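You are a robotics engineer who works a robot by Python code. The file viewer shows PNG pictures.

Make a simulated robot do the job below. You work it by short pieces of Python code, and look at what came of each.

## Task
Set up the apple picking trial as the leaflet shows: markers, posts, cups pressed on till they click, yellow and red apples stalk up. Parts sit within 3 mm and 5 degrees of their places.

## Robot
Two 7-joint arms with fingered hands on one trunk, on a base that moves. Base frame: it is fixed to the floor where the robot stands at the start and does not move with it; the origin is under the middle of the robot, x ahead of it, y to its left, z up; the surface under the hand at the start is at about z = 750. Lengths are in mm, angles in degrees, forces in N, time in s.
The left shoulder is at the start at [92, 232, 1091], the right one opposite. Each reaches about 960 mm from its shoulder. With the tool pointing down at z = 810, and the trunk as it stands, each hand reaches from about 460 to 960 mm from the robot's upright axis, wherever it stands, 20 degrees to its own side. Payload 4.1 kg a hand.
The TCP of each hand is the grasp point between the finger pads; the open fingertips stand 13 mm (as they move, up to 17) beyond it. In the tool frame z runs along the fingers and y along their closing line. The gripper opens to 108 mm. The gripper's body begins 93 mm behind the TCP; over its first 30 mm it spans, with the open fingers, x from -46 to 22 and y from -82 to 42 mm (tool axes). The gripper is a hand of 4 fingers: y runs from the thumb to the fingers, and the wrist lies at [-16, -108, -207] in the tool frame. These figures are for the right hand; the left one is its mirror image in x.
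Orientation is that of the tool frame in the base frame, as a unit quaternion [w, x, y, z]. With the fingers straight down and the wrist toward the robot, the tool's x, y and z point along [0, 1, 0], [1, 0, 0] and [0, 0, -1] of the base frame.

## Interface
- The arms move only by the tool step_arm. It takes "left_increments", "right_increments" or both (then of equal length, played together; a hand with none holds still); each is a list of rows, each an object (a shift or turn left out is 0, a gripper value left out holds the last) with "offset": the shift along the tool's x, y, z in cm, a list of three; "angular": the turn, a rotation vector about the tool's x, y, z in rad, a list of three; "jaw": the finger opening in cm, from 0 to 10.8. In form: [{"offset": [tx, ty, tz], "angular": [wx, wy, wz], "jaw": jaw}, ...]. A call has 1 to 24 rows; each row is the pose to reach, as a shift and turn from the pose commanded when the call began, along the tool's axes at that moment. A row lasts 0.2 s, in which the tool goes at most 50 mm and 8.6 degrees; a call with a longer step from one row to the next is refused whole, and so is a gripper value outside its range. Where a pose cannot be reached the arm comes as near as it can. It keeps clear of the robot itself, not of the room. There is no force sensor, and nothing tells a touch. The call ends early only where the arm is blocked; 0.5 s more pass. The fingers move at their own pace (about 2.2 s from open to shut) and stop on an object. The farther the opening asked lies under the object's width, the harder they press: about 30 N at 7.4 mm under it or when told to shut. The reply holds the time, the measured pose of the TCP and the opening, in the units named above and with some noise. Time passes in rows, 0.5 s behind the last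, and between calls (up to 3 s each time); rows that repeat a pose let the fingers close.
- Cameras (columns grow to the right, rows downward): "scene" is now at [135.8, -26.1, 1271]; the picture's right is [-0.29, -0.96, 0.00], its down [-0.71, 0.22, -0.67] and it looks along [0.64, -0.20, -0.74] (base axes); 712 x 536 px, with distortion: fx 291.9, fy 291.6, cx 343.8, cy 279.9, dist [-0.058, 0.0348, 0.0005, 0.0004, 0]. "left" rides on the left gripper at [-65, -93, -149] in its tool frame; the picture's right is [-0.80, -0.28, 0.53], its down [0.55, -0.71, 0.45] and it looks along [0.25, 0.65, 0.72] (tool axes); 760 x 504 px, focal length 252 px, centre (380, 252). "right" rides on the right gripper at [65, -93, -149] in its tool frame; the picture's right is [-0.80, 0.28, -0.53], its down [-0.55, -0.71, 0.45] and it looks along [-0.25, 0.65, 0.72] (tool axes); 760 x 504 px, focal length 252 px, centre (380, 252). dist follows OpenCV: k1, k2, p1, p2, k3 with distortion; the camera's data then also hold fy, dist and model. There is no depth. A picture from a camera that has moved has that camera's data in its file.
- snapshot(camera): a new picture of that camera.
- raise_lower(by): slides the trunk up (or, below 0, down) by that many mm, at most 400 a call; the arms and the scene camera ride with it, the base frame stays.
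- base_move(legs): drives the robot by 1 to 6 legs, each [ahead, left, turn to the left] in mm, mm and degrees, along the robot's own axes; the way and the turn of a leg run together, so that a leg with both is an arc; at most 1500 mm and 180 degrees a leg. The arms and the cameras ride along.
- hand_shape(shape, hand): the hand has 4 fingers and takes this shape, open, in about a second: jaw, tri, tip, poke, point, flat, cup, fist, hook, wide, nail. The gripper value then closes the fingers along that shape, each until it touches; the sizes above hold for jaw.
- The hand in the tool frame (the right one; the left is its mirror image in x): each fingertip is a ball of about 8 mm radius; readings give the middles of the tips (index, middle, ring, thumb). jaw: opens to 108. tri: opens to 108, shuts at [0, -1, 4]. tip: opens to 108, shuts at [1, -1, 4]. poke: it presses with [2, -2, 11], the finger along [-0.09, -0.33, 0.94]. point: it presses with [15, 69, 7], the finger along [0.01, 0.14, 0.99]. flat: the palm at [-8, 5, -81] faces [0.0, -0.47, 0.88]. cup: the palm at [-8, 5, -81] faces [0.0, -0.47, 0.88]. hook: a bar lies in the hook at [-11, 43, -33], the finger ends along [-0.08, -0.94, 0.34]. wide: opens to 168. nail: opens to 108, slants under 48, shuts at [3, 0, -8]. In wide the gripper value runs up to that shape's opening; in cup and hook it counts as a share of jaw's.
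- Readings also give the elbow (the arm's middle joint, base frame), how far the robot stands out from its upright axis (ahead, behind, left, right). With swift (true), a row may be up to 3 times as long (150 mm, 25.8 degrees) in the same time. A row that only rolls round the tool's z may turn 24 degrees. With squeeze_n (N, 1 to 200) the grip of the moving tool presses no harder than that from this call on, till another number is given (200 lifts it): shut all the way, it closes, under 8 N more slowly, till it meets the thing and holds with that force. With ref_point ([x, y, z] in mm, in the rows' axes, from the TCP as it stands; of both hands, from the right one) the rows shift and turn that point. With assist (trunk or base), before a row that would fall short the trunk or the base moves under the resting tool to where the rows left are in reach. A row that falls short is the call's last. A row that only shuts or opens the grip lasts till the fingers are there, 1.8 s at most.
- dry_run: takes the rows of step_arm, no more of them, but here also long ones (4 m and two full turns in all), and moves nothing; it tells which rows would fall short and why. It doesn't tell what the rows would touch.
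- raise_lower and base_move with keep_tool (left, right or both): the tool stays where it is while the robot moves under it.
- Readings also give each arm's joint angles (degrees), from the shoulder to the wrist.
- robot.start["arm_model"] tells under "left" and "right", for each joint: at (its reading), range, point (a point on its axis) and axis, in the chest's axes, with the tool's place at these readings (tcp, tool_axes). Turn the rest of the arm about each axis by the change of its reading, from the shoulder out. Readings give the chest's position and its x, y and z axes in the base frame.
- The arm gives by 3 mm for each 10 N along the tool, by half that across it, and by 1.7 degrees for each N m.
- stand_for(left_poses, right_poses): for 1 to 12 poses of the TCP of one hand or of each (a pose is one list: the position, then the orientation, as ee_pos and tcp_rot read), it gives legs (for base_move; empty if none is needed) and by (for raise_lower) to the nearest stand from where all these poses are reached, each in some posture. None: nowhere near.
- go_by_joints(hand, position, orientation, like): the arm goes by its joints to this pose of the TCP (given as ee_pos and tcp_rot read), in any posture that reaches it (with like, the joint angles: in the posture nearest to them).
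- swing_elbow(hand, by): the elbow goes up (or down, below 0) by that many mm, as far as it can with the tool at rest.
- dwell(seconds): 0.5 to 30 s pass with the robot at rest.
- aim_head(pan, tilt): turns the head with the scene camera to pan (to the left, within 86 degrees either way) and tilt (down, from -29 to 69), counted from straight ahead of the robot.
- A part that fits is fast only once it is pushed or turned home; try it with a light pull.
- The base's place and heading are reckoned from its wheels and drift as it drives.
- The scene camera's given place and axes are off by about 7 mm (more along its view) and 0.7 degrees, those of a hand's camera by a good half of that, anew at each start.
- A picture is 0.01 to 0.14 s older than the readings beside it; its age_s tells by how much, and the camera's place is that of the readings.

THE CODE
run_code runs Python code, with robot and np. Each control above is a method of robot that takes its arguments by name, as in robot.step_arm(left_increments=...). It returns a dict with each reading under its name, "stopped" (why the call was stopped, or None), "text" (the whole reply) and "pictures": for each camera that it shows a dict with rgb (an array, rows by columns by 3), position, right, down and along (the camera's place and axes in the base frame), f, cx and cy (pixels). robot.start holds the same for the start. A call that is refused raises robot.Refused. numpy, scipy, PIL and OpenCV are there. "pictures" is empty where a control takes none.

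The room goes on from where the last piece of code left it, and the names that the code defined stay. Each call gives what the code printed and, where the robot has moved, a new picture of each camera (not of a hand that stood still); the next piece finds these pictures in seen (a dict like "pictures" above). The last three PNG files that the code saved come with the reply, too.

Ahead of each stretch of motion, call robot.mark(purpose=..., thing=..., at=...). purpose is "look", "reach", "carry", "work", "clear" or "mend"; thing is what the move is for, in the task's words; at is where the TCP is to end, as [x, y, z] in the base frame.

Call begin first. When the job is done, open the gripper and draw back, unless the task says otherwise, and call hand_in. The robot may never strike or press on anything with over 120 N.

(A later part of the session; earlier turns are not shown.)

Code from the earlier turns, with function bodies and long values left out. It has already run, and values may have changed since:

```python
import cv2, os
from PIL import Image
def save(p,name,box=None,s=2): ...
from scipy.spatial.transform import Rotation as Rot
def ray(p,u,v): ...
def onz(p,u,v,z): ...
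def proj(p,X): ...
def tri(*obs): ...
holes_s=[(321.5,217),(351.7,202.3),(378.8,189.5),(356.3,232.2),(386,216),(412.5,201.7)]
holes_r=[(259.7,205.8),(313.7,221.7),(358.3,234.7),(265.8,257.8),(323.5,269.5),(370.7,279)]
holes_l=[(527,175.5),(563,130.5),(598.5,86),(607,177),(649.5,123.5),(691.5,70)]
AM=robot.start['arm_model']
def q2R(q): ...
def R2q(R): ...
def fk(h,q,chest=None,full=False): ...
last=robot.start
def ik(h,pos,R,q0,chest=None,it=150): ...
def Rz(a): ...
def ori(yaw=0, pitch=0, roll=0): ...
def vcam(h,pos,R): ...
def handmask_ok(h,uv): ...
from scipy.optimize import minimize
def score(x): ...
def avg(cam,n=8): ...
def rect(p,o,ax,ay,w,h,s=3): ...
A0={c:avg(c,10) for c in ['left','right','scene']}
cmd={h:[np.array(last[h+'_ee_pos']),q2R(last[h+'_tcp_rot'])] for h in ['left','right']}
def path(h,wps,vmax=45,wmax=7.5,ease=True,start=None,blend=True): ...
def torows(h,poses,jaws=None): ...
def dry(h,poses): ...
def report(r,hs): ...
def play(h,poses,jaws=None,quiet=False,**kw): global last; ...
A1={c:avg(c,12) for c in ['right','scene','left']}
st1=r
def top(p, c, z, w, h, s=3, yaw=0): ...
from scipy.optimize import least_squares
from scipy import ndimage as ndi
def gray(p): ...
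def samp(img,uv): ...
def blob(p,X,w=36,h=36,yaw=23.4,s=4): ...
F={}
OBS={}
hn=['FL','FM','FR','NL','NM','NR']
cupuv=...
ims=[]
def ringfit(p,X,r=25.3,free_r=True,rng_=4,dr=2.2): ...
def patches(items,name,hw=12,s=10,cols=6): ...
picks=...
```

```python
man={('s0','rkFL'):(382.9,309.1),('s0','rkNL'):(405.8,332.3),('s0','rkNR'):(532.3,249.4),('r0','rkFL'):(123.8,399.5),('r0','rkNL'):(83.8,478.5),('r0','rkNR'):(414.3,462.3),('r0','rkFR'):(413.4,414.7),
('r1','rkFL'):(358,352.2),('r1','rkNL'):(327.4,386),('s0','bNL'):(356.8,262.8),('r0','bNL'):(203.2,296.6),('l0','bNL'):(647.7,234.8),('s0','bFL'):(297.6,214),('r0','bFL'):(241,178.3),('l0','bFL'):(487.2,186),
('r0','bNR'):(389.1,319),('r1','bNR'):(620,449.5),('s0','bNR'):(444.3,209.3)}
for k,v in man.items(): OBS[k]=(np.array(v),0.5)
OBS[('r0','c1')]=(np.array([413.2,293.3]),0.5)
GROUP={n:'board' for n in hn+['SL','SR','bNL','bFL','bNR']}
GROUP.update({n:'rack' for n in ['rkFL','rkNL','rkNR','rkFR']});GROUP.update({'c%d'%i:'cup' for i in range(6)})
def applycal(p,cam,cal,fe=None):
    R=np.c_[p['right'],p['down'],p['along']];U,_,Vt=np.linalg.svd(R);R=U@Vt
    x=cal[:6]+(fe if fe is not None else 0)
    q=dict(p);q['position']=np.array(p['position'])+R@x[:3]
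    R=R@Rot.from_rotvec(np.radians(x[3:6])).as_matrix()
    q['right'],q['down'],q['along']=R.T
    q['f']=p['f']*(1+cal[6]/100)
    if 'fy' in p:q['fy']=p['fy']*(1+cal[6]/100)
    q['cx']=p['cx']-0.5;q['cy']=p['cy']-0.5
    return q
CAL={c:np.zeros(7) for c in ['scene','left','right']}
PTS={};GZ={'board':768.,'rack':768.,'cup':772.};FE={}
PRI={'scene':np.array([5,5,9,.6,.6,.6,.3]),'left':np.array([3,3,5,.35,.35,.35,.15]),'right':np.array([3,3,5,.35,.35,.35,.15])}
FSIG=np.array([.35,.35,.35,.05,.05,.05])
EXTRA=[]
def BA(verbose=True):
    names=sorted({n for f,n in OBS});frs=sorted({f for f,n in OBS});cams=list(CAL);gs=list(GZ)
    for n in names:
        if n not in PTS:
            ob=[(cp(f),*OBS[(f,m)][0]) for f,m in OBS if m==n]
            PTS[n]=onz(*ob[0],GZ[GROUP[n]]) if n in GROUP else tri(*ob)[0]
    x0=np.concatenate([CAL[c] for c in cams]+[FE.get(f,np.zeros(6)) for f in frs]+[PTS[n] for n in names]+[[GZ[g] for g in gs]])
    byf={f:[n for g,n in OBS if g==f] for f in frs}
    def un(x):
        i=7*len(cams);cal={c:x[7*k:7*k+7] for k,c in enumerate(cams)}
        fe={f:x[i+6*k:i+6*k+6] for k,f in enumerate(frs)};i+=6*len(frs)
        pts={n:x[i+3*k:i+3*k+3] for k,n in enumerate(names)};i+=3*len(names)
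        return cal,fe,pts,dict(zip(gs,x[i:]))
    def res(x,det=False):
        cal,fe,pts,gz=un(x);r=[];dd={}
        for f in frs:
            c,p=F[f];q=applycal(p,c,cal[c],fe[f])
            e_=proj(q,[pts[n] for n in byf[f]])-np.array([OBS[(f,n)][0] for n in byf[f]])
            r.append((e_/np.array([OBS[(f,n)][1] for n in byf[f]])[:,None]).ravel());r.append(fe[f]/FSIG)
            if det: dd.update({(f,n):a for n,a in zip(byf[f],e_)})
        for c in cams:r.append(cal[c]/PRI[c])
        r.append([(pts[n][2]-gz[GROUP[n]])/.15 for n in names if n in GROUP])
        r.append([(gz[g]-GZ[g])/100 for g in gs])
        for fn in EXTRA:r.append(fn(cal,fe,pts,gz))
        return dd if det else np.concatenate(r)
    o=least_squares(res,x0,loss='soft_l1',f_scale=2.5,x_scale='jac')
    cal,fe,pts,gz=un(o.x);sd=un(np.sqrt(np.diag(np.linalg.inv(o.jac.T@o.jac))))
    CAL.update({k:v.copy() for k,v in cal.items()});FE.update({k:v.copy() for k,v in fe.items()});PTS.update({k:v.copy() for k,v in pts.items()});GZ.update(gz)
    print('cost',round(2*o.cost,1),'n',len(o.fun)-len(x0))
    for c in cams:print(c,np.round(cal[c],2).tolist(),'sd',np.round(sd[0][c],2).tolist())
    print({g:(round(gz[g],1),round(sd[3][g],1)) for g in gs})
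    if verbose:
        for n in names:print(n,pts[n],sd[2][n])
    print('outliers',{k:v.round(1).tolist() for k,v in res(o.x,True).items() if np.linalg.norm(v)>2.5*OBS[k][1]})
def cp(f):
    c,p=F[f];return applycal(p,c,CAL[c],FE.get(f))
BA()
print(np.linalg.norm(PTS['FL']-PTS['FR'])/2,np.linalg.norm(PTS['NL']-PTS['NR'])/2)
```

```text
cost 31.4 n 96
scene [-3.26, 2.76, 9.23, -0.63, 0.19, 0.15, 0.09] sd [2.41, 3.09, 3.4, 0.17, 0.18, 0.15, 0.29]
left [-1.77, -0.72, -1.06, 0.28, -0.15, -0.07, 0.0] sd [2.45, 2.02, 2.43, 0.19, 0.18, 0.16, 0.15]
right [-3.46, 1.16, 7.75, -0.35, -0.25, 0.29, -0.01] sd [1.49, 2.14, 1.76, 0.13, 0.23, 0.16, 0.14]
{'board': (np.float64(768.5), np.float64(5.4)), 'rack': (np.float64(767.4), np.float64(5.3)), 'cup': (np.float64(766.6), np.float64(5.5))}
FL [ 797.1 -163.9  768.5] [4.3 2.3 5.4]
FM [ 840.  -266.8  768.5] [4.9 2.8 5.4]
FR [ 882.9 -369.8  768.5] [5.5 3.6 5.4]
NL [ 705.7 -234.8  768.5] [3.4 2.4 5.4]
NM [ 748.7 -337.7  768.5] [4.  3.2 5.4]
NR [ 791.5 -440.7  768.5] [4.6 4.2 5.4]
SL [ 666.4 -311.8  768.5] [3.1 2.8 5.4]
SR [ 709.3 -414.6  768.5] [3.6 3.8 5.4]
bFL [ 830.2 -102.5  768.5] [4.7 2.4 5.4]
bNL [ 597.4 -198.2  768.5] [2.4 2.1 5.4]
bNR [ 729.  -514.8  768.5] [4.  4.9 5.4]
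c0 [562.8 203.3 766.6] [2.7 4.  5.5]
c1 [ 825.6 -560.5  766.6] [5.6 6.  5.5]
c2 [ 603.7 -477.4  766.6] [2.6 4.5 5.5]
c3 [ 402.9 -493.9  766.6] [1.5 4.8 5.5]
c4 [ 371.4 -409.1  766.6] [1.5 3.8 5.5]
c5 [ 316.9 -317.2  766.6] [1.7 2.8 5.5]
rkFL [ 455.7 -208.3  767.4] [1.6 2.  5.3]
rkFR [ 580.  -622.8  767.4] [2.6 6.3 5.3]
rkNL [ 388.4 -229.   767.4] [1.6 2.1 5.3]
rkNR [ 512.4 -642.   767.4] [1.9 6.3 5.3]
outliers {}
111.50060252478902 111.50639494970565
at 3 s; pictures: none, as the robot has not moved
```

```python
def z4(u,v): return (80+(u+.5)/4-.5,380+(v+.5)/4-.5)
def z8(u,v): return (370+(u+.5)/8-.5,220+(v+.5)/8-.5)
def z5(u,v): return (290+(u+.5)/5-.5,340+(v+.5)/5-.5)
s0,r0,r1=cp('s0'),cp('r0'),cp('r1')
pegs_r=[(744,273),(939,273),(1050,255),(1188,249),(1243,241),(1347,241)]
pegs_s=[(741,198),(882,123),(952,172),(1069,104),(1119,152),(1215,91)]
for a,b in zip(pegs_r,pegs_s): print('peg',*tri((r0,*z4(*a)),(s0,*z8(*b))))
for b in [(607,560),(730,480),(846,408),(955,340),(1060,275),(1158,214)]: print('base',onz(s0,*z8(*b),767.4))
print('m far L',*tri((r0,*z4(246,151)),(s0,*z8(266,562)),(r1,*z5(354,212))))
print('m far R',*tri((r0,*z4(474,155)),(s0,*z8(418,478)),(r1,*z5(483,356))))
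print('m near L',*tri((r0,*z4(151,353)),(s0,*z8(382,666)),(r1,*z5(252,329))))
print('m near R',*tri((r0,*z4(406,344)),(s0,*z8(534,581)),(r1,*z5(380,477))))
def vdrop(p,uv,X):
    zs=np.arange(700,790,.1);d=np.linalg.norm(proj(p,np.c_[zs*0+X[0],zs*0+X[1],zs])-uv,axis=1);return zs[d.argmin()],d.min()
print('table',vdrop(s0,(355.8,269),PTS['bNL']),vdrop(cp('l0'),(645,242.2),PTS['bNL']),vdrop(s0,(404.1,338.7),PTS['rkNL']))
for n,z in [('FR',800),('FR',880),('NR',880),('NR',1000),('FL',850),('c1',765),('c5',765),('c4',765)]:
    for yaw in (-20,0,22.6,45):
        p=np.r_[PTS[n][:2],z];t=dry('right',[(np.array([560,-330,1000.]),ori(yaw)),(p+[0,0,60],ori(yaw)),(p,ori(yaw))])['text']
        q,ep,er=ik('right',p,ori(yaw),robot.start['right_joint angles'])
        print(n,z,yaw,q,round(ep),t.split('right fingertips')[0][:260].replace('\n',' '))
```

```text
row is in reach 
FR 800 0 [  79.9   51.4  -91.1   39.2  -82.4   39.  -167.6] 30 right hand would fall short: row 2, 3 (row 2: joint 7 at its end (1 is at the shoulder); short by 41.0 mm and 0.0 degrees; another posture of the arm reaches the last pose; with assist the robot looks for a place from which the rows are in reach) 
FR 800 22.6 [  83.3   79.9  -84.    58.2 -103.8   37.6 -163.9] 321 right hand would fall short: row 2, 3 (row 2: joint 7 at its end (1 is at the shoulder); short by 294.0 mm and 0.0 degrees; another posture of the arm reaches the last pose; with assist the robot looks for a place from which the rows are in reach) 
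FR 800 45 [  81.1   60.4  -97.6   70.2 -113.6   17.4 -157.3] 88 right hand would fall short: row 1, 2, 3 (row 1: joint 7 at its end (1 is at the shoulder); short by 93.0 mm and 23.0 degrees; no clear posture reaches the last pose from here; it does with the base 100.0 mm ahead and 0.0 to the left; it does with the tool tur
FR 880 -20 [  76.2   41.2  -40.1   30.6 -130.5   64.9 -158.2] 0 every row is in reach 
FR 880 0 [  74.2   50.8  -56.2   45.6 -111.2   56.3 -164.2] 25 right hand would fall short: row 2, 3 (row 2: joint 7 at its end (1 is at the shoulder); short by 45.0 mm and 0.0 degrees; another posture of the arm reaches the last pose; with assist the robot looks for a place from which the rows are in reach) 
FR 880 22.6 [  91.6   81.5 -108.    57.6  -75.9   33.6 -167.5] 290 right hand would fall short: row 2, 3 (row 2: joint 7 at its end (1 is at the shoulder); short by 278.0 mm and 0.0 degrees; another posture of the arm reaches the last pose; with assist the robot looks for a place from which the rows are in reach) 
FR 880 45 [  65.8   62.5  -58.4   78.5 -122.3   42.5 -159.1] 105 right hand would fall short: row 1, 2, 3 (row 1: joint 7 at its end (1 is at the shoulder); short by 93.0 mm and 23.0 degrees; no clear posture reaches the last pose from here; it does with the base 100.0 mm ahead and 0.0 to the left; it does with the tool tur
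NR 880 -20 [  62.6   59.2  -38.1   60.5 -124.8   71.3 -150.5] 0 every row is in reach 
NR 880 0 [  67.8   68.5  -58.6   57.8  -99.    55.3 -168.7] 36 right hand would fall short: row 2, 3 (row 2: joint 7 at its end (1 is at the shoulder); short by 17.0 mm and 0.0 degrees; another posture of the arm reaches the last pose; with assist the robot looks for a place from which the rows are in reach) 
NR 880 22.6 [  80.4   73.5  -85.4   74.7  -95.1   38.6 -165.9] 52 right hand would fall short: row 2, 3 (row 2: joint 7 at its end (1 is at the shoulder); short by 220.0 mm and 1.0 degrees; another posture of the arm reaches the last pose; with assist the robot looks for a place from which the rows are in reach) 
NR 880 45 [ 107.2   65.7 -140.7   78.7 -116.7  -10.  -138. ] 75 right hand would fall short: row 1, 2, 3 (row 1: joint 7 at its end (1 is at the shoulder); short by 93.0 mm and 23.0 degrees; another posture of the arm reaches the last pose; with assist the robot looks for a place from which the rows are in reach) 
NR 1000 -20 [  73.8   60.7  -37.6   56.2 -122.7   80.5 -155.1] 0 every row is in reach 
NR 1000 0 [  82.    78.2  -72.4   57.   -87.5   58.2 -165.5] 97 right hand would fall short: row 2, 3 (row 2: joint 7 at its end (1 is at the shoulder); short by 39.0 mm and 0.0 degrees; another posture of the arm reaches the last pose; with assist the robot looks for a place from which the rows are in reach) 
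NR 1000 22.6 [  46.5   98.6  -46.6   68.7  -77.5   48.2 -168. ] 280 right hand would fall short: row 2, 3 (row 2: joint 7 at its end (1 is at the shoulder); short by 230.0 mm and 0.0 degrees; another posture of the arm reaches the last pose; with assist the robot looks for a place from which the rows are in reach) 
NR 1000 45 [  87.8   79.5  -83.1   87.1 -100.8   40.9 -165. ] 101 right hand would fall short: row 1, 2, 3 (row 1: joint 7 at its end (1 is at the shoulder); short by 93.0 mm and 23.0 degrees; another posture of the arm reaches the last pose; with assist the robot looks for a place from which the rows are in reach) 
FL 850 -20 [  72.2   37.8  -48.4   67.4 -137.8   83.  -123.2] 0 every row is in reach 
FL 850 0 [  69.    40.6  -45.6   67.7 -129.4   72.8 -144.8] 0 every row is in reach 
FL 850 22.6 [  83.4   49.   -81.6   63.3  -90.    46.2 -168.2] 3 every row is in reach 
FL 850 45 [  84.8   53.7  -84.9   79.8 -103.    38.8 -160.5] 50 right hand would fall short: row 1, 2, 3 (row 1: joint 7 at its end (1 is at the shoulder); short by 93.0 mm and 23.0 degrees; another posture of the arm reaches the last pose; with assist the robot looks for a place from which the rows are in reach) 
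c1 765 -20 [  67.7   56.8  -74.6   30.3  -89.8   41.6 -169. ] 11 right hand would fall short: row 2, 3 (row 2: joint 7 at its end (1 is at the shoulder); short by 8.0 mm and 0.0 degrees; another posture of the arm reaches the last pose; with assist the robot looks for a place from which the rows are in reach) 
c1 765 0 [  61.3   64.2  -65.5   50.1 -102.9   38.5 -167.3] 46 right hand would fall short: row 2, 3 (row 2: joint 7 at its end (1 is at the shoulder); short by 143.0 mm and 0.0 degrees; another posture of the arm reaches the last pose; with assist the robot looks for a place from which the rows are in reach) 
c1 765 22.6 [  50.3   69.3  -54.5   70.4 -125.4   33.2 -157. ] 88 right hand would fall short: row 2, 3 (row 2: joint 7 at its end (1 is at the shoulder); short by 361.0 mm and 0.0 degrees; no clear posture reaches the last pose from here; it does with the base 100.0 mm ahead and 0.0 to the left; it does with the tool turned
c1 765 45 [  68.2   72.2  -97.1   65.1 -140.3   -9.4 -140. ] 90 right hand would fall short: row 1, 2, 3 (row 1: joint 7 at its end (1 is at the shoulder); short by 93.0 mm and 23.0 degrees; no clear posture reaches the last pose from here; it does with the base 200.0 mm ahead and 0.0 to the left; with assist the robot loo
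c5 765 -20 [ -16.4   99.1   -1.   134.5 -118.7   54.5 -109.5] 76 right hand would fall short: row 2, 3 (row 2: joint 4 at its end (1 is at the shoulder); short by 111.0 mm and 0.0 degrees; the last pose is in reach with the trunk moved by 100.0 mm; with assist the robot looks for a place from which the rows are in reach) 
c5 765 0 [  34.4  107.4  -62.1  133.9 -118.5   32.3 -124.7] 67 right hand would fall short: row 2, 3 (row 2: joint 4 at its end (1 is at the shoulder); short by 70.0 mm and 0.0 degrees; the last pose is in reach with the trunk moved by 100.0 mm; with assist the robot looks for a place from which the rows are in reach) 
c5 765 22.6 [ -31.9   76.8   16.5  140.4 -114.9   51.9 -163.9] 10 right hand would fall short: row 2, 3 (row 2: joint 4 at its end (1 is at the shoulder); short by 8.0 mm and 0.0 degrees; another posture of the arm reaches the last pose; with assist the robot looks for a place from which the rows are in reach) 
c5 765 45 [ -34.   121.4   -4.1  135.7 -110.9    4.4 -164.8] 0 right hand would fall short: row 1, 2, 3 (row 1: joint 7 at its end (1 is at the shoulder); short by 93.0 mm and 23.0 degrees; another posture of the arm reaches the last pose; with assist the robot looks for a place from which the rows are in reach) 
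c4 765 -20 [ -48.7  120.1   21.4  139.6 -143.9   51.5  -73.6] 0 every row is in reach 
c4 765 0 [   5.   114.2  -33.3  137.9 -139.9   33.6 -102.6] 0 every row is in reach 
c4 765 22.6 [  -7.7  118.5  -31.5  126.4 -105.     6.  -158.5] 0 right hand would fall short: row 2, 3 (row 2: joint 7 at its end (1 is at the shoulder); short by 97.0 mm and 0.0 degrees; another posture of the arm reaches the last pose; with assist the robot looks for a place from which the rows are in reach) 
c4 765 45 [ -37.6  128.    -9.4  124.2 -111.    -9.5 -165.3] 22 right hand would fall short: row 1, 2, 3 (row 1: joint 7 at its end (1 is at the shoulder); short by 93.0 mm and 23.0 degrees; another posture of the arm reaches the last pose; with assist the robot looks for a place from which the rows are in reach)
at 3 s; pictures: scene
```

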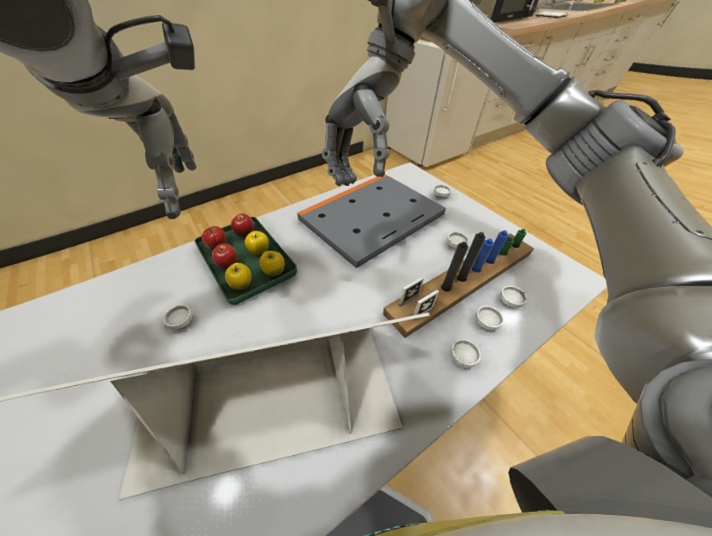

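```python
for a,b in zip(pegs_r,pegs_s): print('peg',*tri((r0,*z4(*a)),(s0,*z8(*b))))
for b in [(607,560),(730,480),(846,408),(955,340),(1060,275),(1158,214)]: print('base',onz(s0,*z8(*b),767.4))
print('m far L',*tri((r0,*z4(246,151)),(s0,*z8(266,562)),(r1,*z5(354,212))))
print('m far R',*tri((r0,*z4(474,155)),(s0,*z8(418,478)),(r1,*z5(483,356))))
print('m near L',*tri((r0,*z4(151,353)),(s0,*z8(382,666)),(r1,*z5(252,329))))
print('m near R',*tri((r0,*z4(406,344)),(s0,*z8(534,581)),(r1,*z5(380,477))))
print('table',vdrop(s0,(355.8,269),PTS['bNL']),vdrop(cp('l0'),(645,242.2),PTS['bNL']),vdrop(s0,(404.1,338.7),PTS['rkNL']))
zt=750
print('table edge near',[onz(s0,*q,zt) for q in [(609,285),(500,378),(400,464),(335,522)]])
print('far',[onz(s0,*q,zt) for q in [(409,164),(0,313)]])
print('leaflet',tri((r1,58.5,469),(cp('s1'),428.5,313.5)),onz(r1,335.5,338,752),onz(r1,258,147,752),[onz(s0,*q,752) for q in [(123,498),(401,428)]])
save(A1['right'],'r.png',(0,230,330,504),4)
save(A1['scene'],'s.png',(280,380,712,536),3)
```

```text
peg [ 464.2 -358.   899.2] [0.1 0.1]
peg [ 477.8 -405.9  899.5] [0.4 0.4]
peg [ 492.5 -454.3  859.3] [0.5 0.5]
peg [ 508.2 -503.7  858.2] [1. 1.]
peg [ 521.4 -551.   818.4] [1. 1.]
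peg [ 536.4 -599.1  818.5] [0.3 0.3]
base [ 462.  -360.2  767.4]
base [ 477.6 -409.3  767.4]
base [ 492.1 -457.9  767.4]
base [ 506.6 -506.5  767.4]
base [ 521.2 -556.1  767.4]
base [ 535.8 -605.1  767.4]
m far L [ 450.  -241.6  823.2] [0.3 0.3 0.6]
m far R [ 464.4 -290.5  822.4] [0.6 0.2 0.5]
m near L [ 411.7 -253.2  825.4] [0.3 0.3 0.4]
m near R [ 425.4 -302.2  822.8] [0.4 0.1 0.4]
table (np.float64(747.1000000000107), np.float64(0.02508350810193946)) (np.float64(747.3000000000108), np.float64(0.2366099084961101)) (np.float64(744.9000000000102), np.float64(0.275938457313532))
table edge near [array([ 370.3, -751.1,  750. ]), array([ 257.8, -360.6,  750. ]), array([ 189.1, -129.8,  750. ]), array([152.6, -16.4, 750. ])]
far [array([1037.8, -554.2,  750. ]), array([698.3, 573.6, 750. ])]
leaflet (array([ 277.9, -157. , 1011.7]), array([0.1, 0.1])) [ 430.3 -169.7  752. ] [462.7 256.6 752. ] [array([267.6, 263.5, 752. ]), array([ 235.2, -152. ,  752. ])]
at 3 s; pictures: r.png, s.png
```

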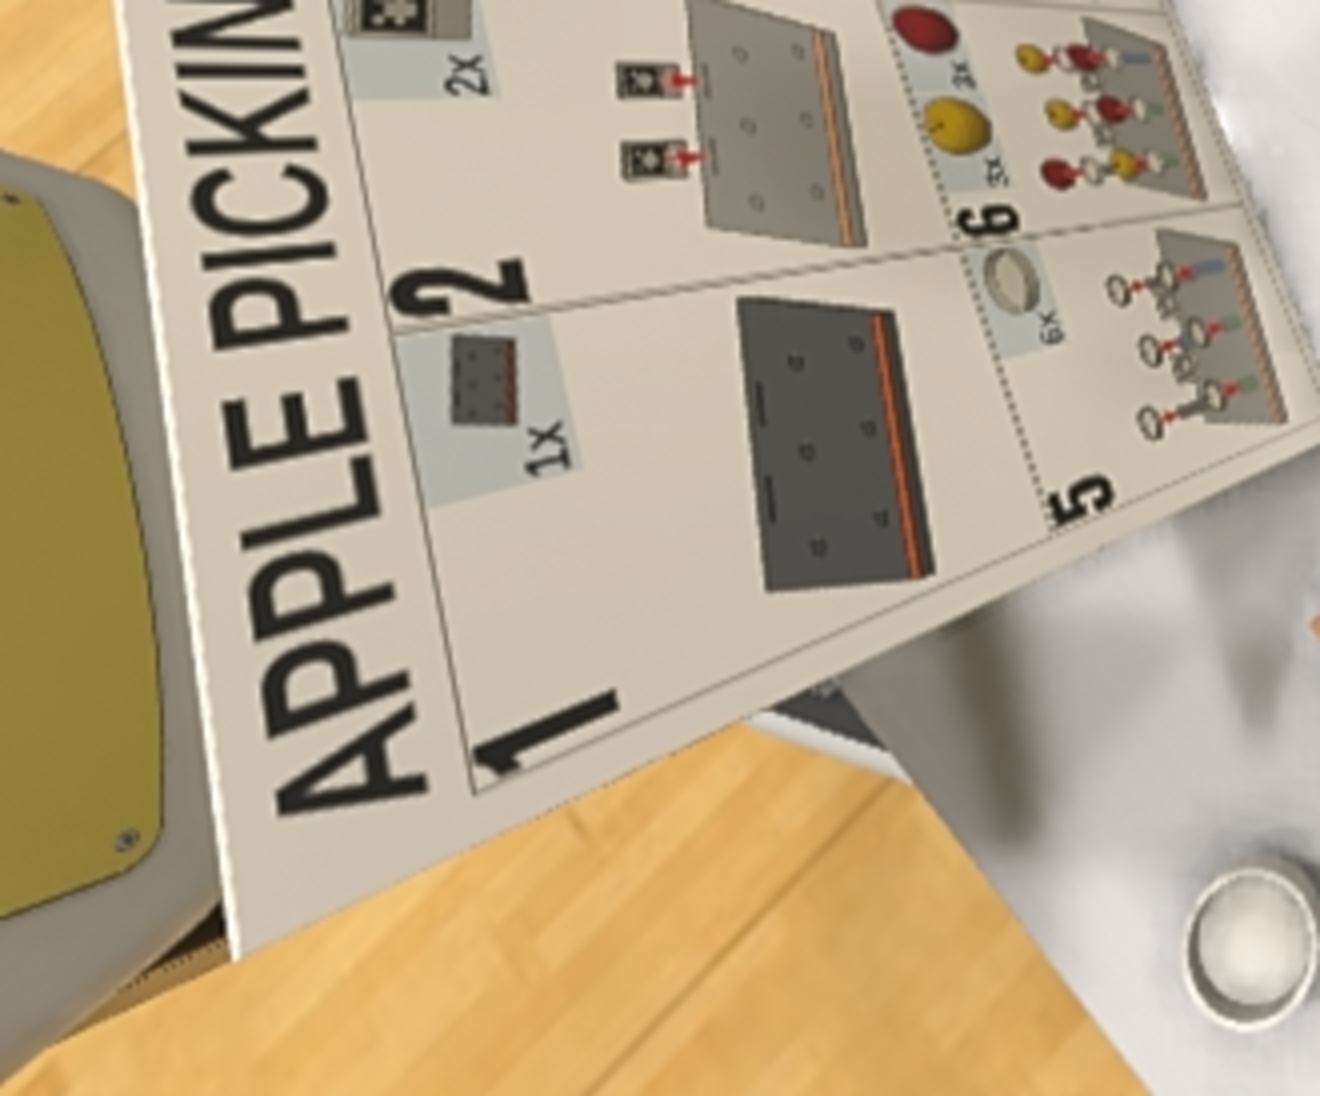

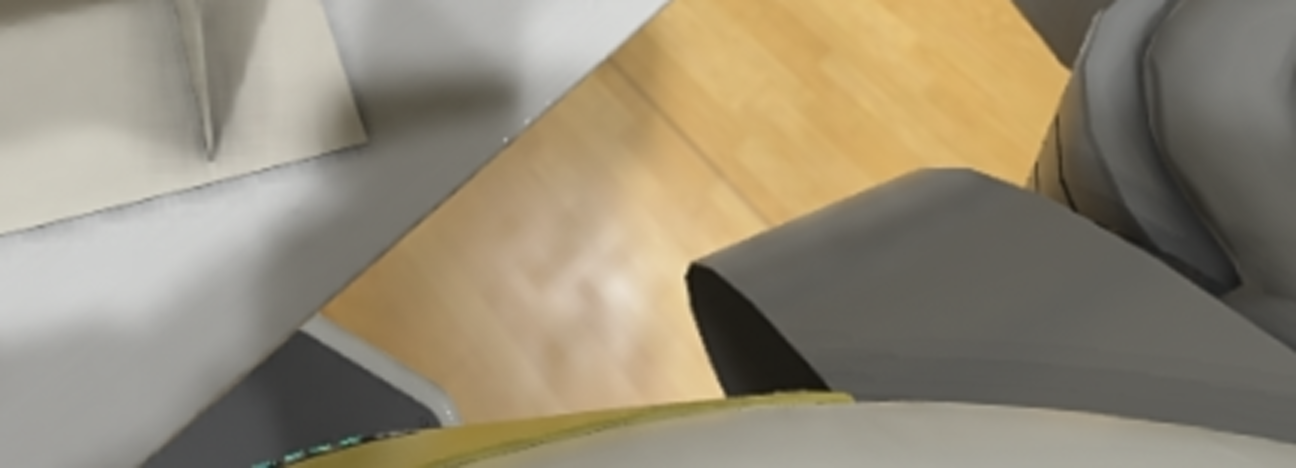

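```python
def rotm(a,t):
    K=np.array([[0,-a[2],a[1]],[a[2],0,-a[0]],[-a[1],a[0],0]]);return np.eye(3)+np.sin(t)*K+(1-np.cos(t))*K@K
AX={h:np.array(AM[h]['axis'])/np.linalg.norm(AM[h]['axis'],axis=1)[:,None] for h in AM};PT={h:np.array(AM[h]['point']) for h in AM}
def fk(h,q,chest=None,full=False):
    m=AM[h];R=np.eye(3);t=np.zeros(3);pts=[];axs=[]
    for i in range(7):
        a=AX[h][i];p=PT[h][i];pts.append(R@p+t);axs.append(R@a)
        Q=rotm(a,np.radians(q[i]-m['at'][i]));t=t+R@(p-Q@p);R=R@Q
    pos=R@(np.array(m['tcp'])+[4.3,-1,-2])+t;R=R@np.array(m['tool_axes']).T
    if chest is None: chest=(np.array(last['chest position']),np.array(last['chest axes']).T)
    c,C=chest
    if full: return C@pos+c,C@R,np.array(pts)@C.T+c,np.array(axs)@C.T
    return C@pos+c,C@R
def ikm(h,pos,R,q0,chest=None,it=80):
    """IK that uses the spare freedom to keep joints off their limits"""
    q=np.array(q0,float);rg=np.array(AM[h]['range'])
    for k in range(it):
        p,Rc,pts,axs=fk(h,q,chest,True)
        e_=np.r_[(pos-p)/300,Rot.from_matrix(R@Rc.T).as_rotvec()]
        J=np.vstack([np.cross(axs,p-pts).T/300,axs.T]);n=np.linalg.norm(e_)
        if n>0.3:e_=e_*0.3/n
        Ji=J.T@np.linalg.inv(J@J.T+2e-4*np.eye(6))
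        g=np.exp(np.clip((rg[:,0]-q)/15,-50,2))-np.exp(np.clip((q-rg[:,1])/15,-50,2))
        nv=np.linalg.svd(J)[2][-1]
        s=np.clip(nv@g*25,-4,4) if k<it-8 else 0
        dq=np.degrees(Ji@e_);dq*=min(1,15/np.abs(dq).max())
        q=q+dq+nv*s
    p,Rc=fk(h,q,chest)
    mg=np.minimum(q-rg[:,0],rg[:,1]-q)
    return q,np.linalg.norm(p-pos),mg.min(),int(mg.argmin())+1
def chest_at(x,y,hd,dz=0): return (np.array([x,y,1065.+dz])+Rz(hd)@[4,0,0],Rz(hd))
T=[('mN',(418,-278,810),16.7),('mF',(457,-266,810),16.7),('SL',(666,-312,810),22.6),('SR',(709,-415,810),22.6),('SRup',(709,-415,850),22.6),
('p1',(463,-359,870),-20),('p6',(536,-602,800),-20),('FR',(883,-370,800),-20),('NR',(791,-441,880),-20),('FL',(797,-164,840),-20),('c1',(826,-560,765),-20),('c5',(317,-317,765),-20),('c4',(371,-409,765),-20)]
qa=np.array(robot.start['right_joint angles']);qb=qa.copy();qb[4:]=[82,-91,35]
for st in [(0,0,0,0),(0,0,0,100),(45,-150,0,100),(45,-150,17,100),(75,-250,17,100),(75,-250,0,100)]:
    print(st)
    for q0 in (qa,qb):
        s=''
        for n,p,yaw in T:
            q,ep,mg,j=ikm('right',np.array(p,float),ori(yaw),q0,chest_at(*st))
            s+=' %s:%s'%(n,'X%d'%ep if ep>2 else '%d(j%d%s)'%(mg,j,'+' if q[5]>0 else '-'))
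        print('  ',s)
```

```text
(0, 0, 0, 0)
    mN:4(j4+) mF:9(j4+) SL:1(j7+) SR:-24(j7+) SRup:-23(j7+) p1:9(j4+) p6:26(j7+) FR:18(j7+) NR:29(j7+) FL:52(j6+) c1:-7(j7+) c5:-13(j4+) c4:3(j4+)
    mN:-11(j4-) mF:-7(j4-) SL:31(j4-) SR:48(j4-) SRup:47(j4-) p1:-7(j4-) p6:30(j4-) FR:50(j4-) NR:48(j6-) FL:42(j6-) c1:47(j4-) c5:-21(j4-) c4:-6(j4-)
(0, 0, 0, 100)
    mN:8(j4+) mF:13(j4+) SL:3(j7+) SR:-30(j7+) SRup:-27(j7+) p1:10(j4+) p6:35(j7+) FR:9(j7+) NR:33(j7+) FL:48(j5+) c1:X12 c5:-5(j4+) c4:9(j4+)
    mN:-1(j4-) mF:2(j4-) SL:37(j4-) SR:53(j4-) SRup:51(j4-) p1:-2(j4-) p6:37(j4-) FR:39(j4-) NR:53(j6-) FL:44(j6-) c1:30(j4-) c5:-5(j4-) c4:3(j4-)
(45, -150, 0, 100)
    mN:-2(j4+) mF:3(j4+) SL:38(j5+) SR:21(j7+) SRup:17(j7+) p1:0(j4+) p6:27(j4+) FR:43(j4+) NR:46(j5+) FL:46(j2+) c1:43(j7+) c5:0(j4+) c4:-5(j4+)
    mN:-7(j4-) mF:-3(j4-) SL:26(j4-) SR:35(j4-) SRup:32(j4-) p1:-12(j4-) p6:15(j4-) FR:52(j6-) NR:44(j6-) FL:39(j6-) c1:59(j6-) c5:0(j4-) c4:-3(j4-)
(45, -150, 17, 100)
    mN:-11(j4+) mF:-6(j4+) SL:30(j4+) SR:27(j7+) SRup:20(j7+) p1:-11(j4+) p6:9(j5+) FR:43(j5+) NR:41(j5+) FL:44(j5+) c1:45(j5+) c5:-4(j4+) c4:-11(j4+)
    mN:-13(j4-) mF:-10(j4-) SL:16(j4-) SR:25(j4-) SRup:22(j4-) p1:-21(j4-) p6:15(j4-) FR:47(j6-) NR:32(j4-) FL:35(j6-) c1:55(j4-) c5:-4(j4-) c4:-8(j4-)
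(75, -250, 17, 100)
    mN:-4(j4+) mF:-1(j4+) SL:25(j4+) SR:32(j4+) SRup:30(j4+) p1:-6(j4+) p6:7(j4+) FR:41(j5+) NR:39(j5+) FL:43(j6+) c1:33(j5+) c5:5(j4+) c4:-3(j4+)
    mN:-4(j4-) mF:0(j4-) SL:13(j4-) SR:18(j4-) SRup:14(j4-) p1:-22(j4-) p6:0(j4-) FR:41(j6-) NR:25(j4-) FL:33(j6-) c1:43(j4-) c5:5(j4-) c4:-3(j4-)
(75, -250, 0, 100)
    mN:4(j4+) mF:9(j4+) SL:31(j5+) SR:41(j5+) SRup:41(j7+) p1:5(j4+) p6:13(j4+) FR:48(j5+) NR:44(j5+) FL:34(j2+) c1:40(j5+) c5:10(j4+) c4:1(j4+)
    mN:-2(j4-) mF:0(j4-) SL:24(j4-) SR:29(j4-) SRup:25(j4-) p1:-12(j4-) p6:4(j4-) FR:46(j6-) NR:38(j4-) FL:36(j2-) c1:50(j6-) c5:9(j4-) c4:1(j4-)
at 3 s; pictures: none, as the robot has not moved
```

```python
import time
t0=time.time()
def bestm(h,p,yaws,ch,q0):
    b=(-99,None,None)
    for yaw in yaws:
        q,ep,mg,j=ikm(h,np.array(p,float),ori(yaw),q0,ch,it=45)
        if (q[5]>0)!=(q0[5]>0): continue
        v=mg if ep<2 else -50-ep/10
        if v>b[0]:b=(v,yaw,j)
    return b
ql=np.array(robot.start['left_joint angles'])
TR=[('mN',(418,-278,812),[16.7]),('SR',(709,-415,840),[22.6]),('p1',(463,-359,870),[17,0,-20]),('p1up',(463,-359,910),[17,0,-20]),('p4',(507,-504,840),[17,0,-20]),('FR',(883,-370,800),[0,-20]),('c1',(826,-560,765),[0,-20,-40]),('c5',(317,-317,765),[20,-10,-45]),('c4',(371,-409,765),[20,-10,-45])]
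for y in (-100,-170,-250):
  for hd in (-15,0):
    for dz in (150,220,290):
        st=(-y*0.3,y,hd,dz);ch=chest_at(*st);s=''
        for n,p,yaws in TR:
            v,yaw,j=bestm('right',p,yaws,ch,qa);s+=' %s:%d(j%s,%s)'%(n,v,j,yaw)
        print(st,s)
print(time.time()-t0)
```

```text
(30.0, -100, -15, 150)  mN:12(j5,16.7) SR:-12(j7,22.6) p1:18(j4,17) p1up:16(j4,17) p4:33(j5,0) FR:-55(j7,0) c1:-51(j5,-20) c5:15(j4,-45) c4:17(j4,20)
(30.0, -100, -15, 220)  mN:5(j5,16.7) SR:-19(j7,22.6) p1:21(j5,17) p1up:20(j4,17) p4:32(j7,17) FR:-54(j7,0) c1:-57(j7,0) c5:20(j3,-45) c4:13(j5,20)
(30.0, -100, -15, 290)  mN:0(j5,16.7) SR:-31(j7,22.6) p1:15(j5,17) p1up:18(j5,17) p4:31(j5,17) FR:-60(j7,0) c1:-57(j7,0) c5:15(j5,-45) c4:10(j5,20)
(30.0, -100, 0, 150)  mN:4(j4,16.7) SR:-1(j7,22.6) p1:9(j4,17) p1up:6(j4,17) p4:25(j4,0) FR:30(j4,-20) c1:34(j4,-40) c5:8(j4,-45) c4:12(j4,20)
(30.0, -100, 0, 220)  mN:2(j5,16.7) SR:-4(j7,22.6) p1:14(j4,17) p1up:11(j4,17) p4:32(j7,17) FR:8(j4,-20) c1:12(j4,-40) c5:17(j3,-45) c4:11(j5,20)
(30.0, -100, 0, 290)  mN:-2(j5,16.7) SR:-14(j7,22.6) p1:12(j5,17) p1up:16(j5,17) p4:26(j5,17) FR:-52(j5,-20) c1:-53(j7,0) c5:15(j5,-45) c4:8(j5,20)
(51.0, -170, -15, 150)  mN:8(j5,16.7) SR:10(j7,22.6) p1:14(j4,-20) p1up:12(j4,-20) p4:28(j4,17) FR:-51(j5,-20) c1:24(j7,-20) c5:19(j4,-45) c4:16(j4,-45)
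(51.0, -170, -15, 220)  mN:0(j5,16.7) SR:8(j7,22.6) p1:19(j5,-20) p1up:16(j4,-20) p4:27(j5,17) FR:-53(j5,0) c1:-50(j5,-20) c5:19(j6,-45) c4:19(j5,-45)
(51.0, -170, -15, 290)  mN:-7(j5,16.7) SR:-1(j7,22.6) p1:13(j5,-20) p1up:16(j5,-20) p4:22(j5,17) FR:-61(j5,0) c1:-54(j5,-20) c5:19(j3,-45) c4:14(j5,-45)
(51.0, -170, 0, 150)  mN:1(j4,16.7) SR:26(j7,22.6) p1:4(j4,-20) p1up:1(j4,-20) p4:20(j4,17) FR:39(j4,-20) c1:43(j5,-20) c5:14(j4,-45) c4:9(j4,-45)
(51.0, -170, 0, 220)  mN:-6(j5,16.7) SR:32(j7,22.6) p1:10(j4,-20) p1up:6(j4,-20) p4:24(j5,17) FR:24(j4,-20) c1:38(j4,-20) c5:17(j6,-45) c4:17(j5,-45)
(51.0, -170, 0, 290)  mN:-12(j5,16.7) SR:36(j7,22.6) p1:9(j5,-20) p1up:12(j5,-20) p4:19(j5,17) FR:-52(j7,0) c1:14(j4,-20) c5:17(j3,-45) c4:12(j5,-45)
(75.0, -250, -15, 150)  mN:13(j5,16.7) SR:32(j7,22.6) p1:18(j4,-20) p1up:15(j4,-20) p4:19(j4,17) FR:7(j7,0) c1:41(j4,-20) c5:13(j2,-10) c4:21(j4,-45)
(75.0, -250, -15, 220)  mN:6(j5,16.7) SR:35(j7,22.6) p1:23(j4,-20) p1up:20(j4,-20) p4:18(j5,17) FR:-54(j4,0) c1:25(j4,-20) c5:15(j5,-10) c4:22(j6,-45)
(75.0, -250, -15, 290)  mN:0(j5,16.7) SR:36(j7,22.6) p1:20(j5,-20) p1up:24(j5,-20) p4:12(j5,17) FR:-55(j5,-20) c1:-53(j4,-20) c5:15(j2,-45) c4:21(j5,-45)
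(75.0, -250, 0, 150)  mN:8(j4,16.7) SR:38(j5,22.6) p1:8(j4,-20) p1up:5(j4,-20) p4:10(j4,17) FR:42(j5,-20) c1:36(j5,-40) c5:16(j2,-45) c4:14(j4,-45)
(75.0, -250, 0, 220)  mN:5(j5,16.7) SR:32(j5,22.6) p1:15(j4,-20) p1up:11(j4,-20) p4:15(j5,17) FR:35(j4,0) c1:36(j5,-40) c5:17(j6,-45) c4:19(j6,-45)
(75.0, -250, 0, 290)  mN:0(j5,16.7) SR:27(j5,22.6) p1:20(j5,-20) p1up:18(j4,-20) p4:10(j5,17) FR:11(j4,0) c1:36(j5,-20) c5:17(j6,-45) c4:19(j3,-45)
9.12609314918518
at 3 s; pictures: none, as the robot has not moved
```

```python
t0=time.time();resu=[]
TR2=TR+[('p6',(536,-602,800),[17,0,-20]),('NR',(791,-441,900),[0,-20])]
for y in (-150,-230,-310):
 for back in (0,50,100):
  for hd in (-10,5,17):
    for dz in (60,150):
        st=(round(-y*0.3-back*1.04),y,hd,dz);ch=chest_at(*st);s='';vs=[]
        for n,p,yaws in TR2:
            v,yaw,j=bestm('right',p,yaws,ch,qa);s+=' %s:%d(j%s,%s)'%(n,v,j,yaw);vs.append(v)
        resu.append((np.sort(vs)[:3].mean()+min(vs),st,s))
resu.sort(key=lambda a:-a[0])
for a in resu[:12]:print(round(a[0]),a[1],a[2])
print(time.time()-t0)
```

```text
30 (-11, -310, 5, 60)  mN:14(j4,16.7) SR:30(j7,22.6) p1:18(j4,-20) p1up:17(j4,-20) p4:14(j4,17) FR:20(j7,0) c1:44(j5,-40) c5:24(j4,-45) c4:16(j4,-45) p6:26(j4,17) NR:46(j6,-20)
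25 (93, -310, -10, 150)  mN:19(j4,16.7) SR:37(j5,22.6) p1:20(j4,-20) p1up:17(j4,-20) p4:13(j4,-20) FR:30(j4,0) c1:39(j5,-40) c5:10(j5,20) c4:20(j2,-45) p6:23(j4,17) NR:42(j5,-20)
24 (41, -310, 5, 150)  mN:15(j4,16.7) SR:37(j5,22.6) p1:16(j4,-20) p1up:13(j4,-20) p4:10(j4,17) FR:37(j4,0) c1:38(j5,-40) c5:17(j2,-45) c4:21(j4,-45) p6:23(j4,17) NR:40(j5,0)
23 (-11, -310, 17, 150)  mN:12(j4,16.7) SR:38(j7,22.6) p1:13(j4,-20) p1up:11(j4,-20) p4:13(j4,17) FR:34(j7,0) c1:38(j5,-40) c5:25(j6,-45) c4:18(j4,-45) p6:27(j5,17) NR:41(j5,0)
23 (69, -230, -10, 150)  mN:11(j5,16.7) SR:33(j7,22.6) p1:13(j4,-20) p1up:11(j4,-20) p4:18(j4,17) FR:20(j4,-20) c1:42(j5,-20) c5:15(j2,-45) c4:17(j4,-45) p6:32(j7,17) NR:43(j7,0)
21 (41, -310, -10, 60)  mN:18(j4,16.7) SR:31(j7,22.6) p1:21(j4,-20) p1up:21(j4,-20) p4:16(j4,-20) FR:7(j4,0) c1:45(j5,-20) c5:14(j2,-10) c4:19(j4,-45) p6:26(j4,17) NR:47(j6,-20)
16 (17, -230, 5, 150)  mN:8(j4,16.7) SR:30(j7,22.6) p1:10(j4,-20) p1up:7(j4,-20) p4:18(j4,17) FR:29(j4,-20) c1:41(j5,-20) c5:20(j4,-45) c4:14(j4,-45) p6:32(j7,17) NR:42(j7,0)
16 (93, -310, -10, 60)  mN:13(j4,16.7) SR:40(j7,22.6) p1:15(j4,-20) p1up:14(j4,-20) p4:7(j4,-20) FR:37(j2,0) c1:42(j5,-40) c5:7(j2,-45) c4:15(j4,-45) p6:17(j4,17) NR:49(j5,0)
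14 (41, -310, 5, 60)  mN:9(j4,16.7) SR:38(j7,22.6) p1:11(j4,-20) p1up:10(j4,-20) p4:5(j4,17) FR:43(j4,-20) c1:41(j5,-40) c5:19(j2,-45) c4:11(j4,-45) p6:17(j4,17) NR:47(j5,0)
14 (-11, -310, 17, 60)  mN:6(j4,16.7) SR:33(j7,22.6) p1:8(j4,-20) p1up:8(j4,-20) p4:8(j4,17) FR:43(j4,-20) c1:40(j5,-40) c5:17(j4,-45) c4:8(j4,-45) p6:21(j4,17) NR:46(j7,0)
13 (-7, -150, 5, 150)  mN:6(j4,16.7) SR:6(j7,22.6) p1:9(j4,17) p1up:7(j4,17) p4:28(j4,17) FR:18(j4,-20) c1:30(j4,-40) c5:13(j4,-45) c4:11(j4,-45) p6:37(j5,0) NR:42(j5,-20)
13 (-35, -230, 17, 150)  mN:6(j4,16.7) SR:24(j7,22.6) p1:8(j4,-20) p1up:6(j4,-20) p4:22(j4,17) FR:27(j4,-20) c1:43(j7,-20) c5:18(j4,-45) c4:12(j4,-45) p6:36(j7,17) NR:40(j5,-20)
35.19006967544556
at 3 s; pictures: none, as the robot has not moved
```

```python
qs={h:np.array(last[h+'_joint angles']) for h in ['left','right']}
for st in [(0,0,0,60),(0,0,0,120),(12,-80,0,120),(22,-160,0,120),(34,-240,0,120),(45,-320,0,120)]:
    for h in qs:
        q,ep,er=ik(h,cmd[h][0],cmd[h][1],qs[h],chest_at(*st));qs[h]=q
        print(st,h,q,round(ep),fk(h,q,chest_at(*st),True)[2][3])
st=(45,-320,0,120);ch=chest_at(*st)
for n,p,yaws in TR2: print(n,bestm('right',p,yaws,ch,qa),end='; ')
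print()
for n,p,yaws in [('y1',(640,-6,785),[20,45]),('y2',(725,20,785),[20,45]),('r',(700,100,785),[20,45]),('NRa',(791,-441,945),[0,-20]),('FRa',(883,-370,865),[0,-20])]: print(n,bestm('right',p,yaws,ch,qa),end='; ')
print()
for n,p,yaws in [('c0',(563,203,765),[0,30,60]),('a1',(810,52,785),[0,20,45]),('a2',(778,125,785),[0,20,45]),('a3',(625,73,785),[0,20,45]),('FL',(797,-164,870),[-20,0,20]),('FM',(840,-267,865),[-20,0,20]),('FR',(883,-370,865),[-40,-20,0,20]),('NL',(706,-235,945),[-20,0,20]),('NM',(749,-338,905),[-20,0,20]),('NR',(791,-441,945),[-40,-20,0,20])]: print(n,bestm('left',p,yaws,ch,ql),end='; ')
```

```text
(0, 0, 0, 60) left [  90.3   54.5  -60.3  113.7 -110.    92.6 -103.4] 0 [ 412.4  429.6 1225.9]
(0, 0, 0, 60) right [  66.8   56.1  -41.7   86.6  -75.5   98.1 -162.5] 0 [ 385.2 -478.1 1109.6]
(0, 0, 0, 120) left [  85.4   53.2  -63.6  116.5 -116.2   89.8 -100.1] 0 [ 417.5  431.6 1253.8]
(0, 0, 0, 120) right [  61.3   55.5  -43.    88.2  -78.9   93.6 -164.8] 0 [ 375.5 -483.8 1138.5]
(12, -80, 0, 120) left [  80.8   66.7  -61.5  122.3 -113.6   84.3 -106.1] 0 [ 371.5  424.6 1257.3]
(12, -80, 0, 120) right [  65.2   47.9  -45.9   90.5  -81.6   91.3 -155.2] 0 [ 420.4 -518.9 1134.2]
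(22, -160, 0, 120) left [  75.2   80.8  -59.6  124.3 -110.    75.6 -115.4] 0 [ 305.   401.8 1266.2]
(22, -160, 0, 120) right [  69.6   39.3  -48.9   89.4  -84.6   89.2 -147.5] 0 [ 460.5 -542.2 1134.3]
(34, -240, 0, 120) left [  68.8   94.5  -59.   123.1 -104.5   64.3 -127.4] 0 [ 232.7  354.9 1283.6]
(34, -240, 0, 120) right [  73.9   30.1  -51.8   85.9  -87.3   87.2 -141.4] 0 [ 494.2 -557.6 1138.4]
(45, -320, 0, 120) left [  62.4  106.1  -60.7  118.3  -96.    52.1 -142.9] 0 [ 171.7  283.  1306.9]
(45, -320, 0, 120) right [  78.4   20.4  -54.1   79.2  -89.7   85.1 -137.8] 0 [ 515.8 -566.9 1146.3]
mN (np.float64(17.299307100779487), 16.7, 4); SR (np.float64(41.47287784804968), 22.6, 7); p1 (np.float64(18.51604986058227), -20, 4); p1up (np.float64(16.54532519053909), -20, 4); p4 (np.float64(11.77013475529958), -20, 4); FR (np.float64(32.187429964755644), 0, 4); c1 (np.float64(40.937255007642975), -40, 5); c5 (np.float64(14.581950654199751), -45, 2); c4 (np.float64(21.226316719723755), -45, 4); p6 (np.float64(22.504914375811865), 17, 4); NR (np.float64(44.2301708993689), 0, 5); 
y1 (np.float64(16.459339967664903), 45, 2); y2 (np.float64(-52.42888629581268), 45, 5); r (np.float64(-57.74355407386718), 20, 5); NRa (np.float64(47.56506590711179), 0, 5); FRa (np.float64(36.24288495440754), 0, 7); 
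c0 (np.float64(34.61723268433144), 0, 7); a1 (np.float64(44.792970086635506), 20, 5); a2 (np.float64(47.3792231282048), 20, 5); a3 (np.float64(33.467267576054496), 0, 5); FL (np.float64(46.13443925048439), 0, 5); FM (np.float64(49.62359124061621), 0, 7); FR (np.float64(21.72558097116914), 0, 4); NL (np.float64(45.08805023770202), 0, 5); NM (np.float64(46.322071197456154), 0, 5); NR (np.float64(37.50831984451534), 0, 2);
at 3 s; pictures: none, as the robot has not moved
```

```python
robot.mark(purpose='reach',thing='markers (stand in front of rack and board)',at=[535,-170,1030])
r=robot.raise_lower(by=120,keep_tool='both');last=r;report(r,['left','right'])
r=robot.base_move(legs=[[43,-322,0]],keep_tool='both');last=r;report(r,['left','right'])
print(r['text'])
```

```text
left t 5.3 pos [ 555.1   82.2 1044.4] err [-1.  -0.7 -1.2] rot err [0.2 0.2 0. ] grip 107.5 q [  85.7   53.4  -63.2  116.8 -116.    90.2 -100.1] elbow [417.7, 431.6, 1251.9] stopped None
right t 5.3 pos [ 533.5 -169.7 1030.7] err [-1.5  0.3  0.7] rot err [ 0.3 -0.1  0.1] grip 49.5 q [  61.5   55.5  -42.5   89.3  -79.    93.7 -163.8] elbow [376.0, -486.7, 1135.0] stopped None
left t 12.4 pos [ 554.6   81.5 1044. ] err [-1.5 -1.4 -1.6] rot err [0.  0.  0.2] grip 107.5 q [  61.7  106.1  -59.5  117.9  -95.6   52.3 -143.4] elbow [169.7, 272.2, 1302.2] stopped None
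right t 12.4 pos [ 534.5 -171.1 1031.2] err [-0.5 -1.1  1.2] rot err [0.  0.1 0.2] grip 49.5 q [  79.2   20.1  -54.2   78.9  -89.5   84.9 -137.6] elbow [516.1, -570.0, 1145.3] stopped None
clock: 12.4
left_ee_pos: [554.6, 81.5, 1044.0]
left_tcp_rot: [0.0, 0.706, 0.708, 0.0]
left_grip_width: 107.5
left_shape: jaw
left_fingertips: [[-8.3, 60.9, 4.3], [10.9, 62.5, 4.1], [28.7, 61.5, -0.1], [6.5, -61.1, 1.7]]
left_joint angles: [61.7, 106.1, -59.5, 117.9, -95.6, 52.3, -143.4]
left_elbow: [169.7, 272.2, 1302.2]
right_ee_pos: [534.5, -171.1, 1031.2]
right_tcp_rot: [-0.302, 0.426, 0.843, -0.126]
right_grip_width: 49.5
right_shape: jaw
right_fingertips: [[8.2, 33.0, 3.8], [-10.0, 31.7, 4.6], [-27.2, 32.6, -0.4], [-2.9, -33.2, 3.0]]
right_joint angles: [79.2, 20.1, -54.2, 78.9, -89.5, 84.9, -137.6]
right_elbow: [516.1, -570.0, 1145.3]
trunk travel left (down, up): [-689.0, 251.0]
robot x, y, heading: [44.5, -327.7, 0.1]
stands out: [667.0, 289.0, 683.0, 320.0]
chest position: [48.8, -323.6, 1181.3]
chest axes: [[1.0, 0.0031, -0.0039], [-0.0031, 1.0, -0.0018], [0.0039, 0.0018, 1.0]]
head pan, tilt: [-17.0, 47.7]
at 12 s; pictures: scene
```

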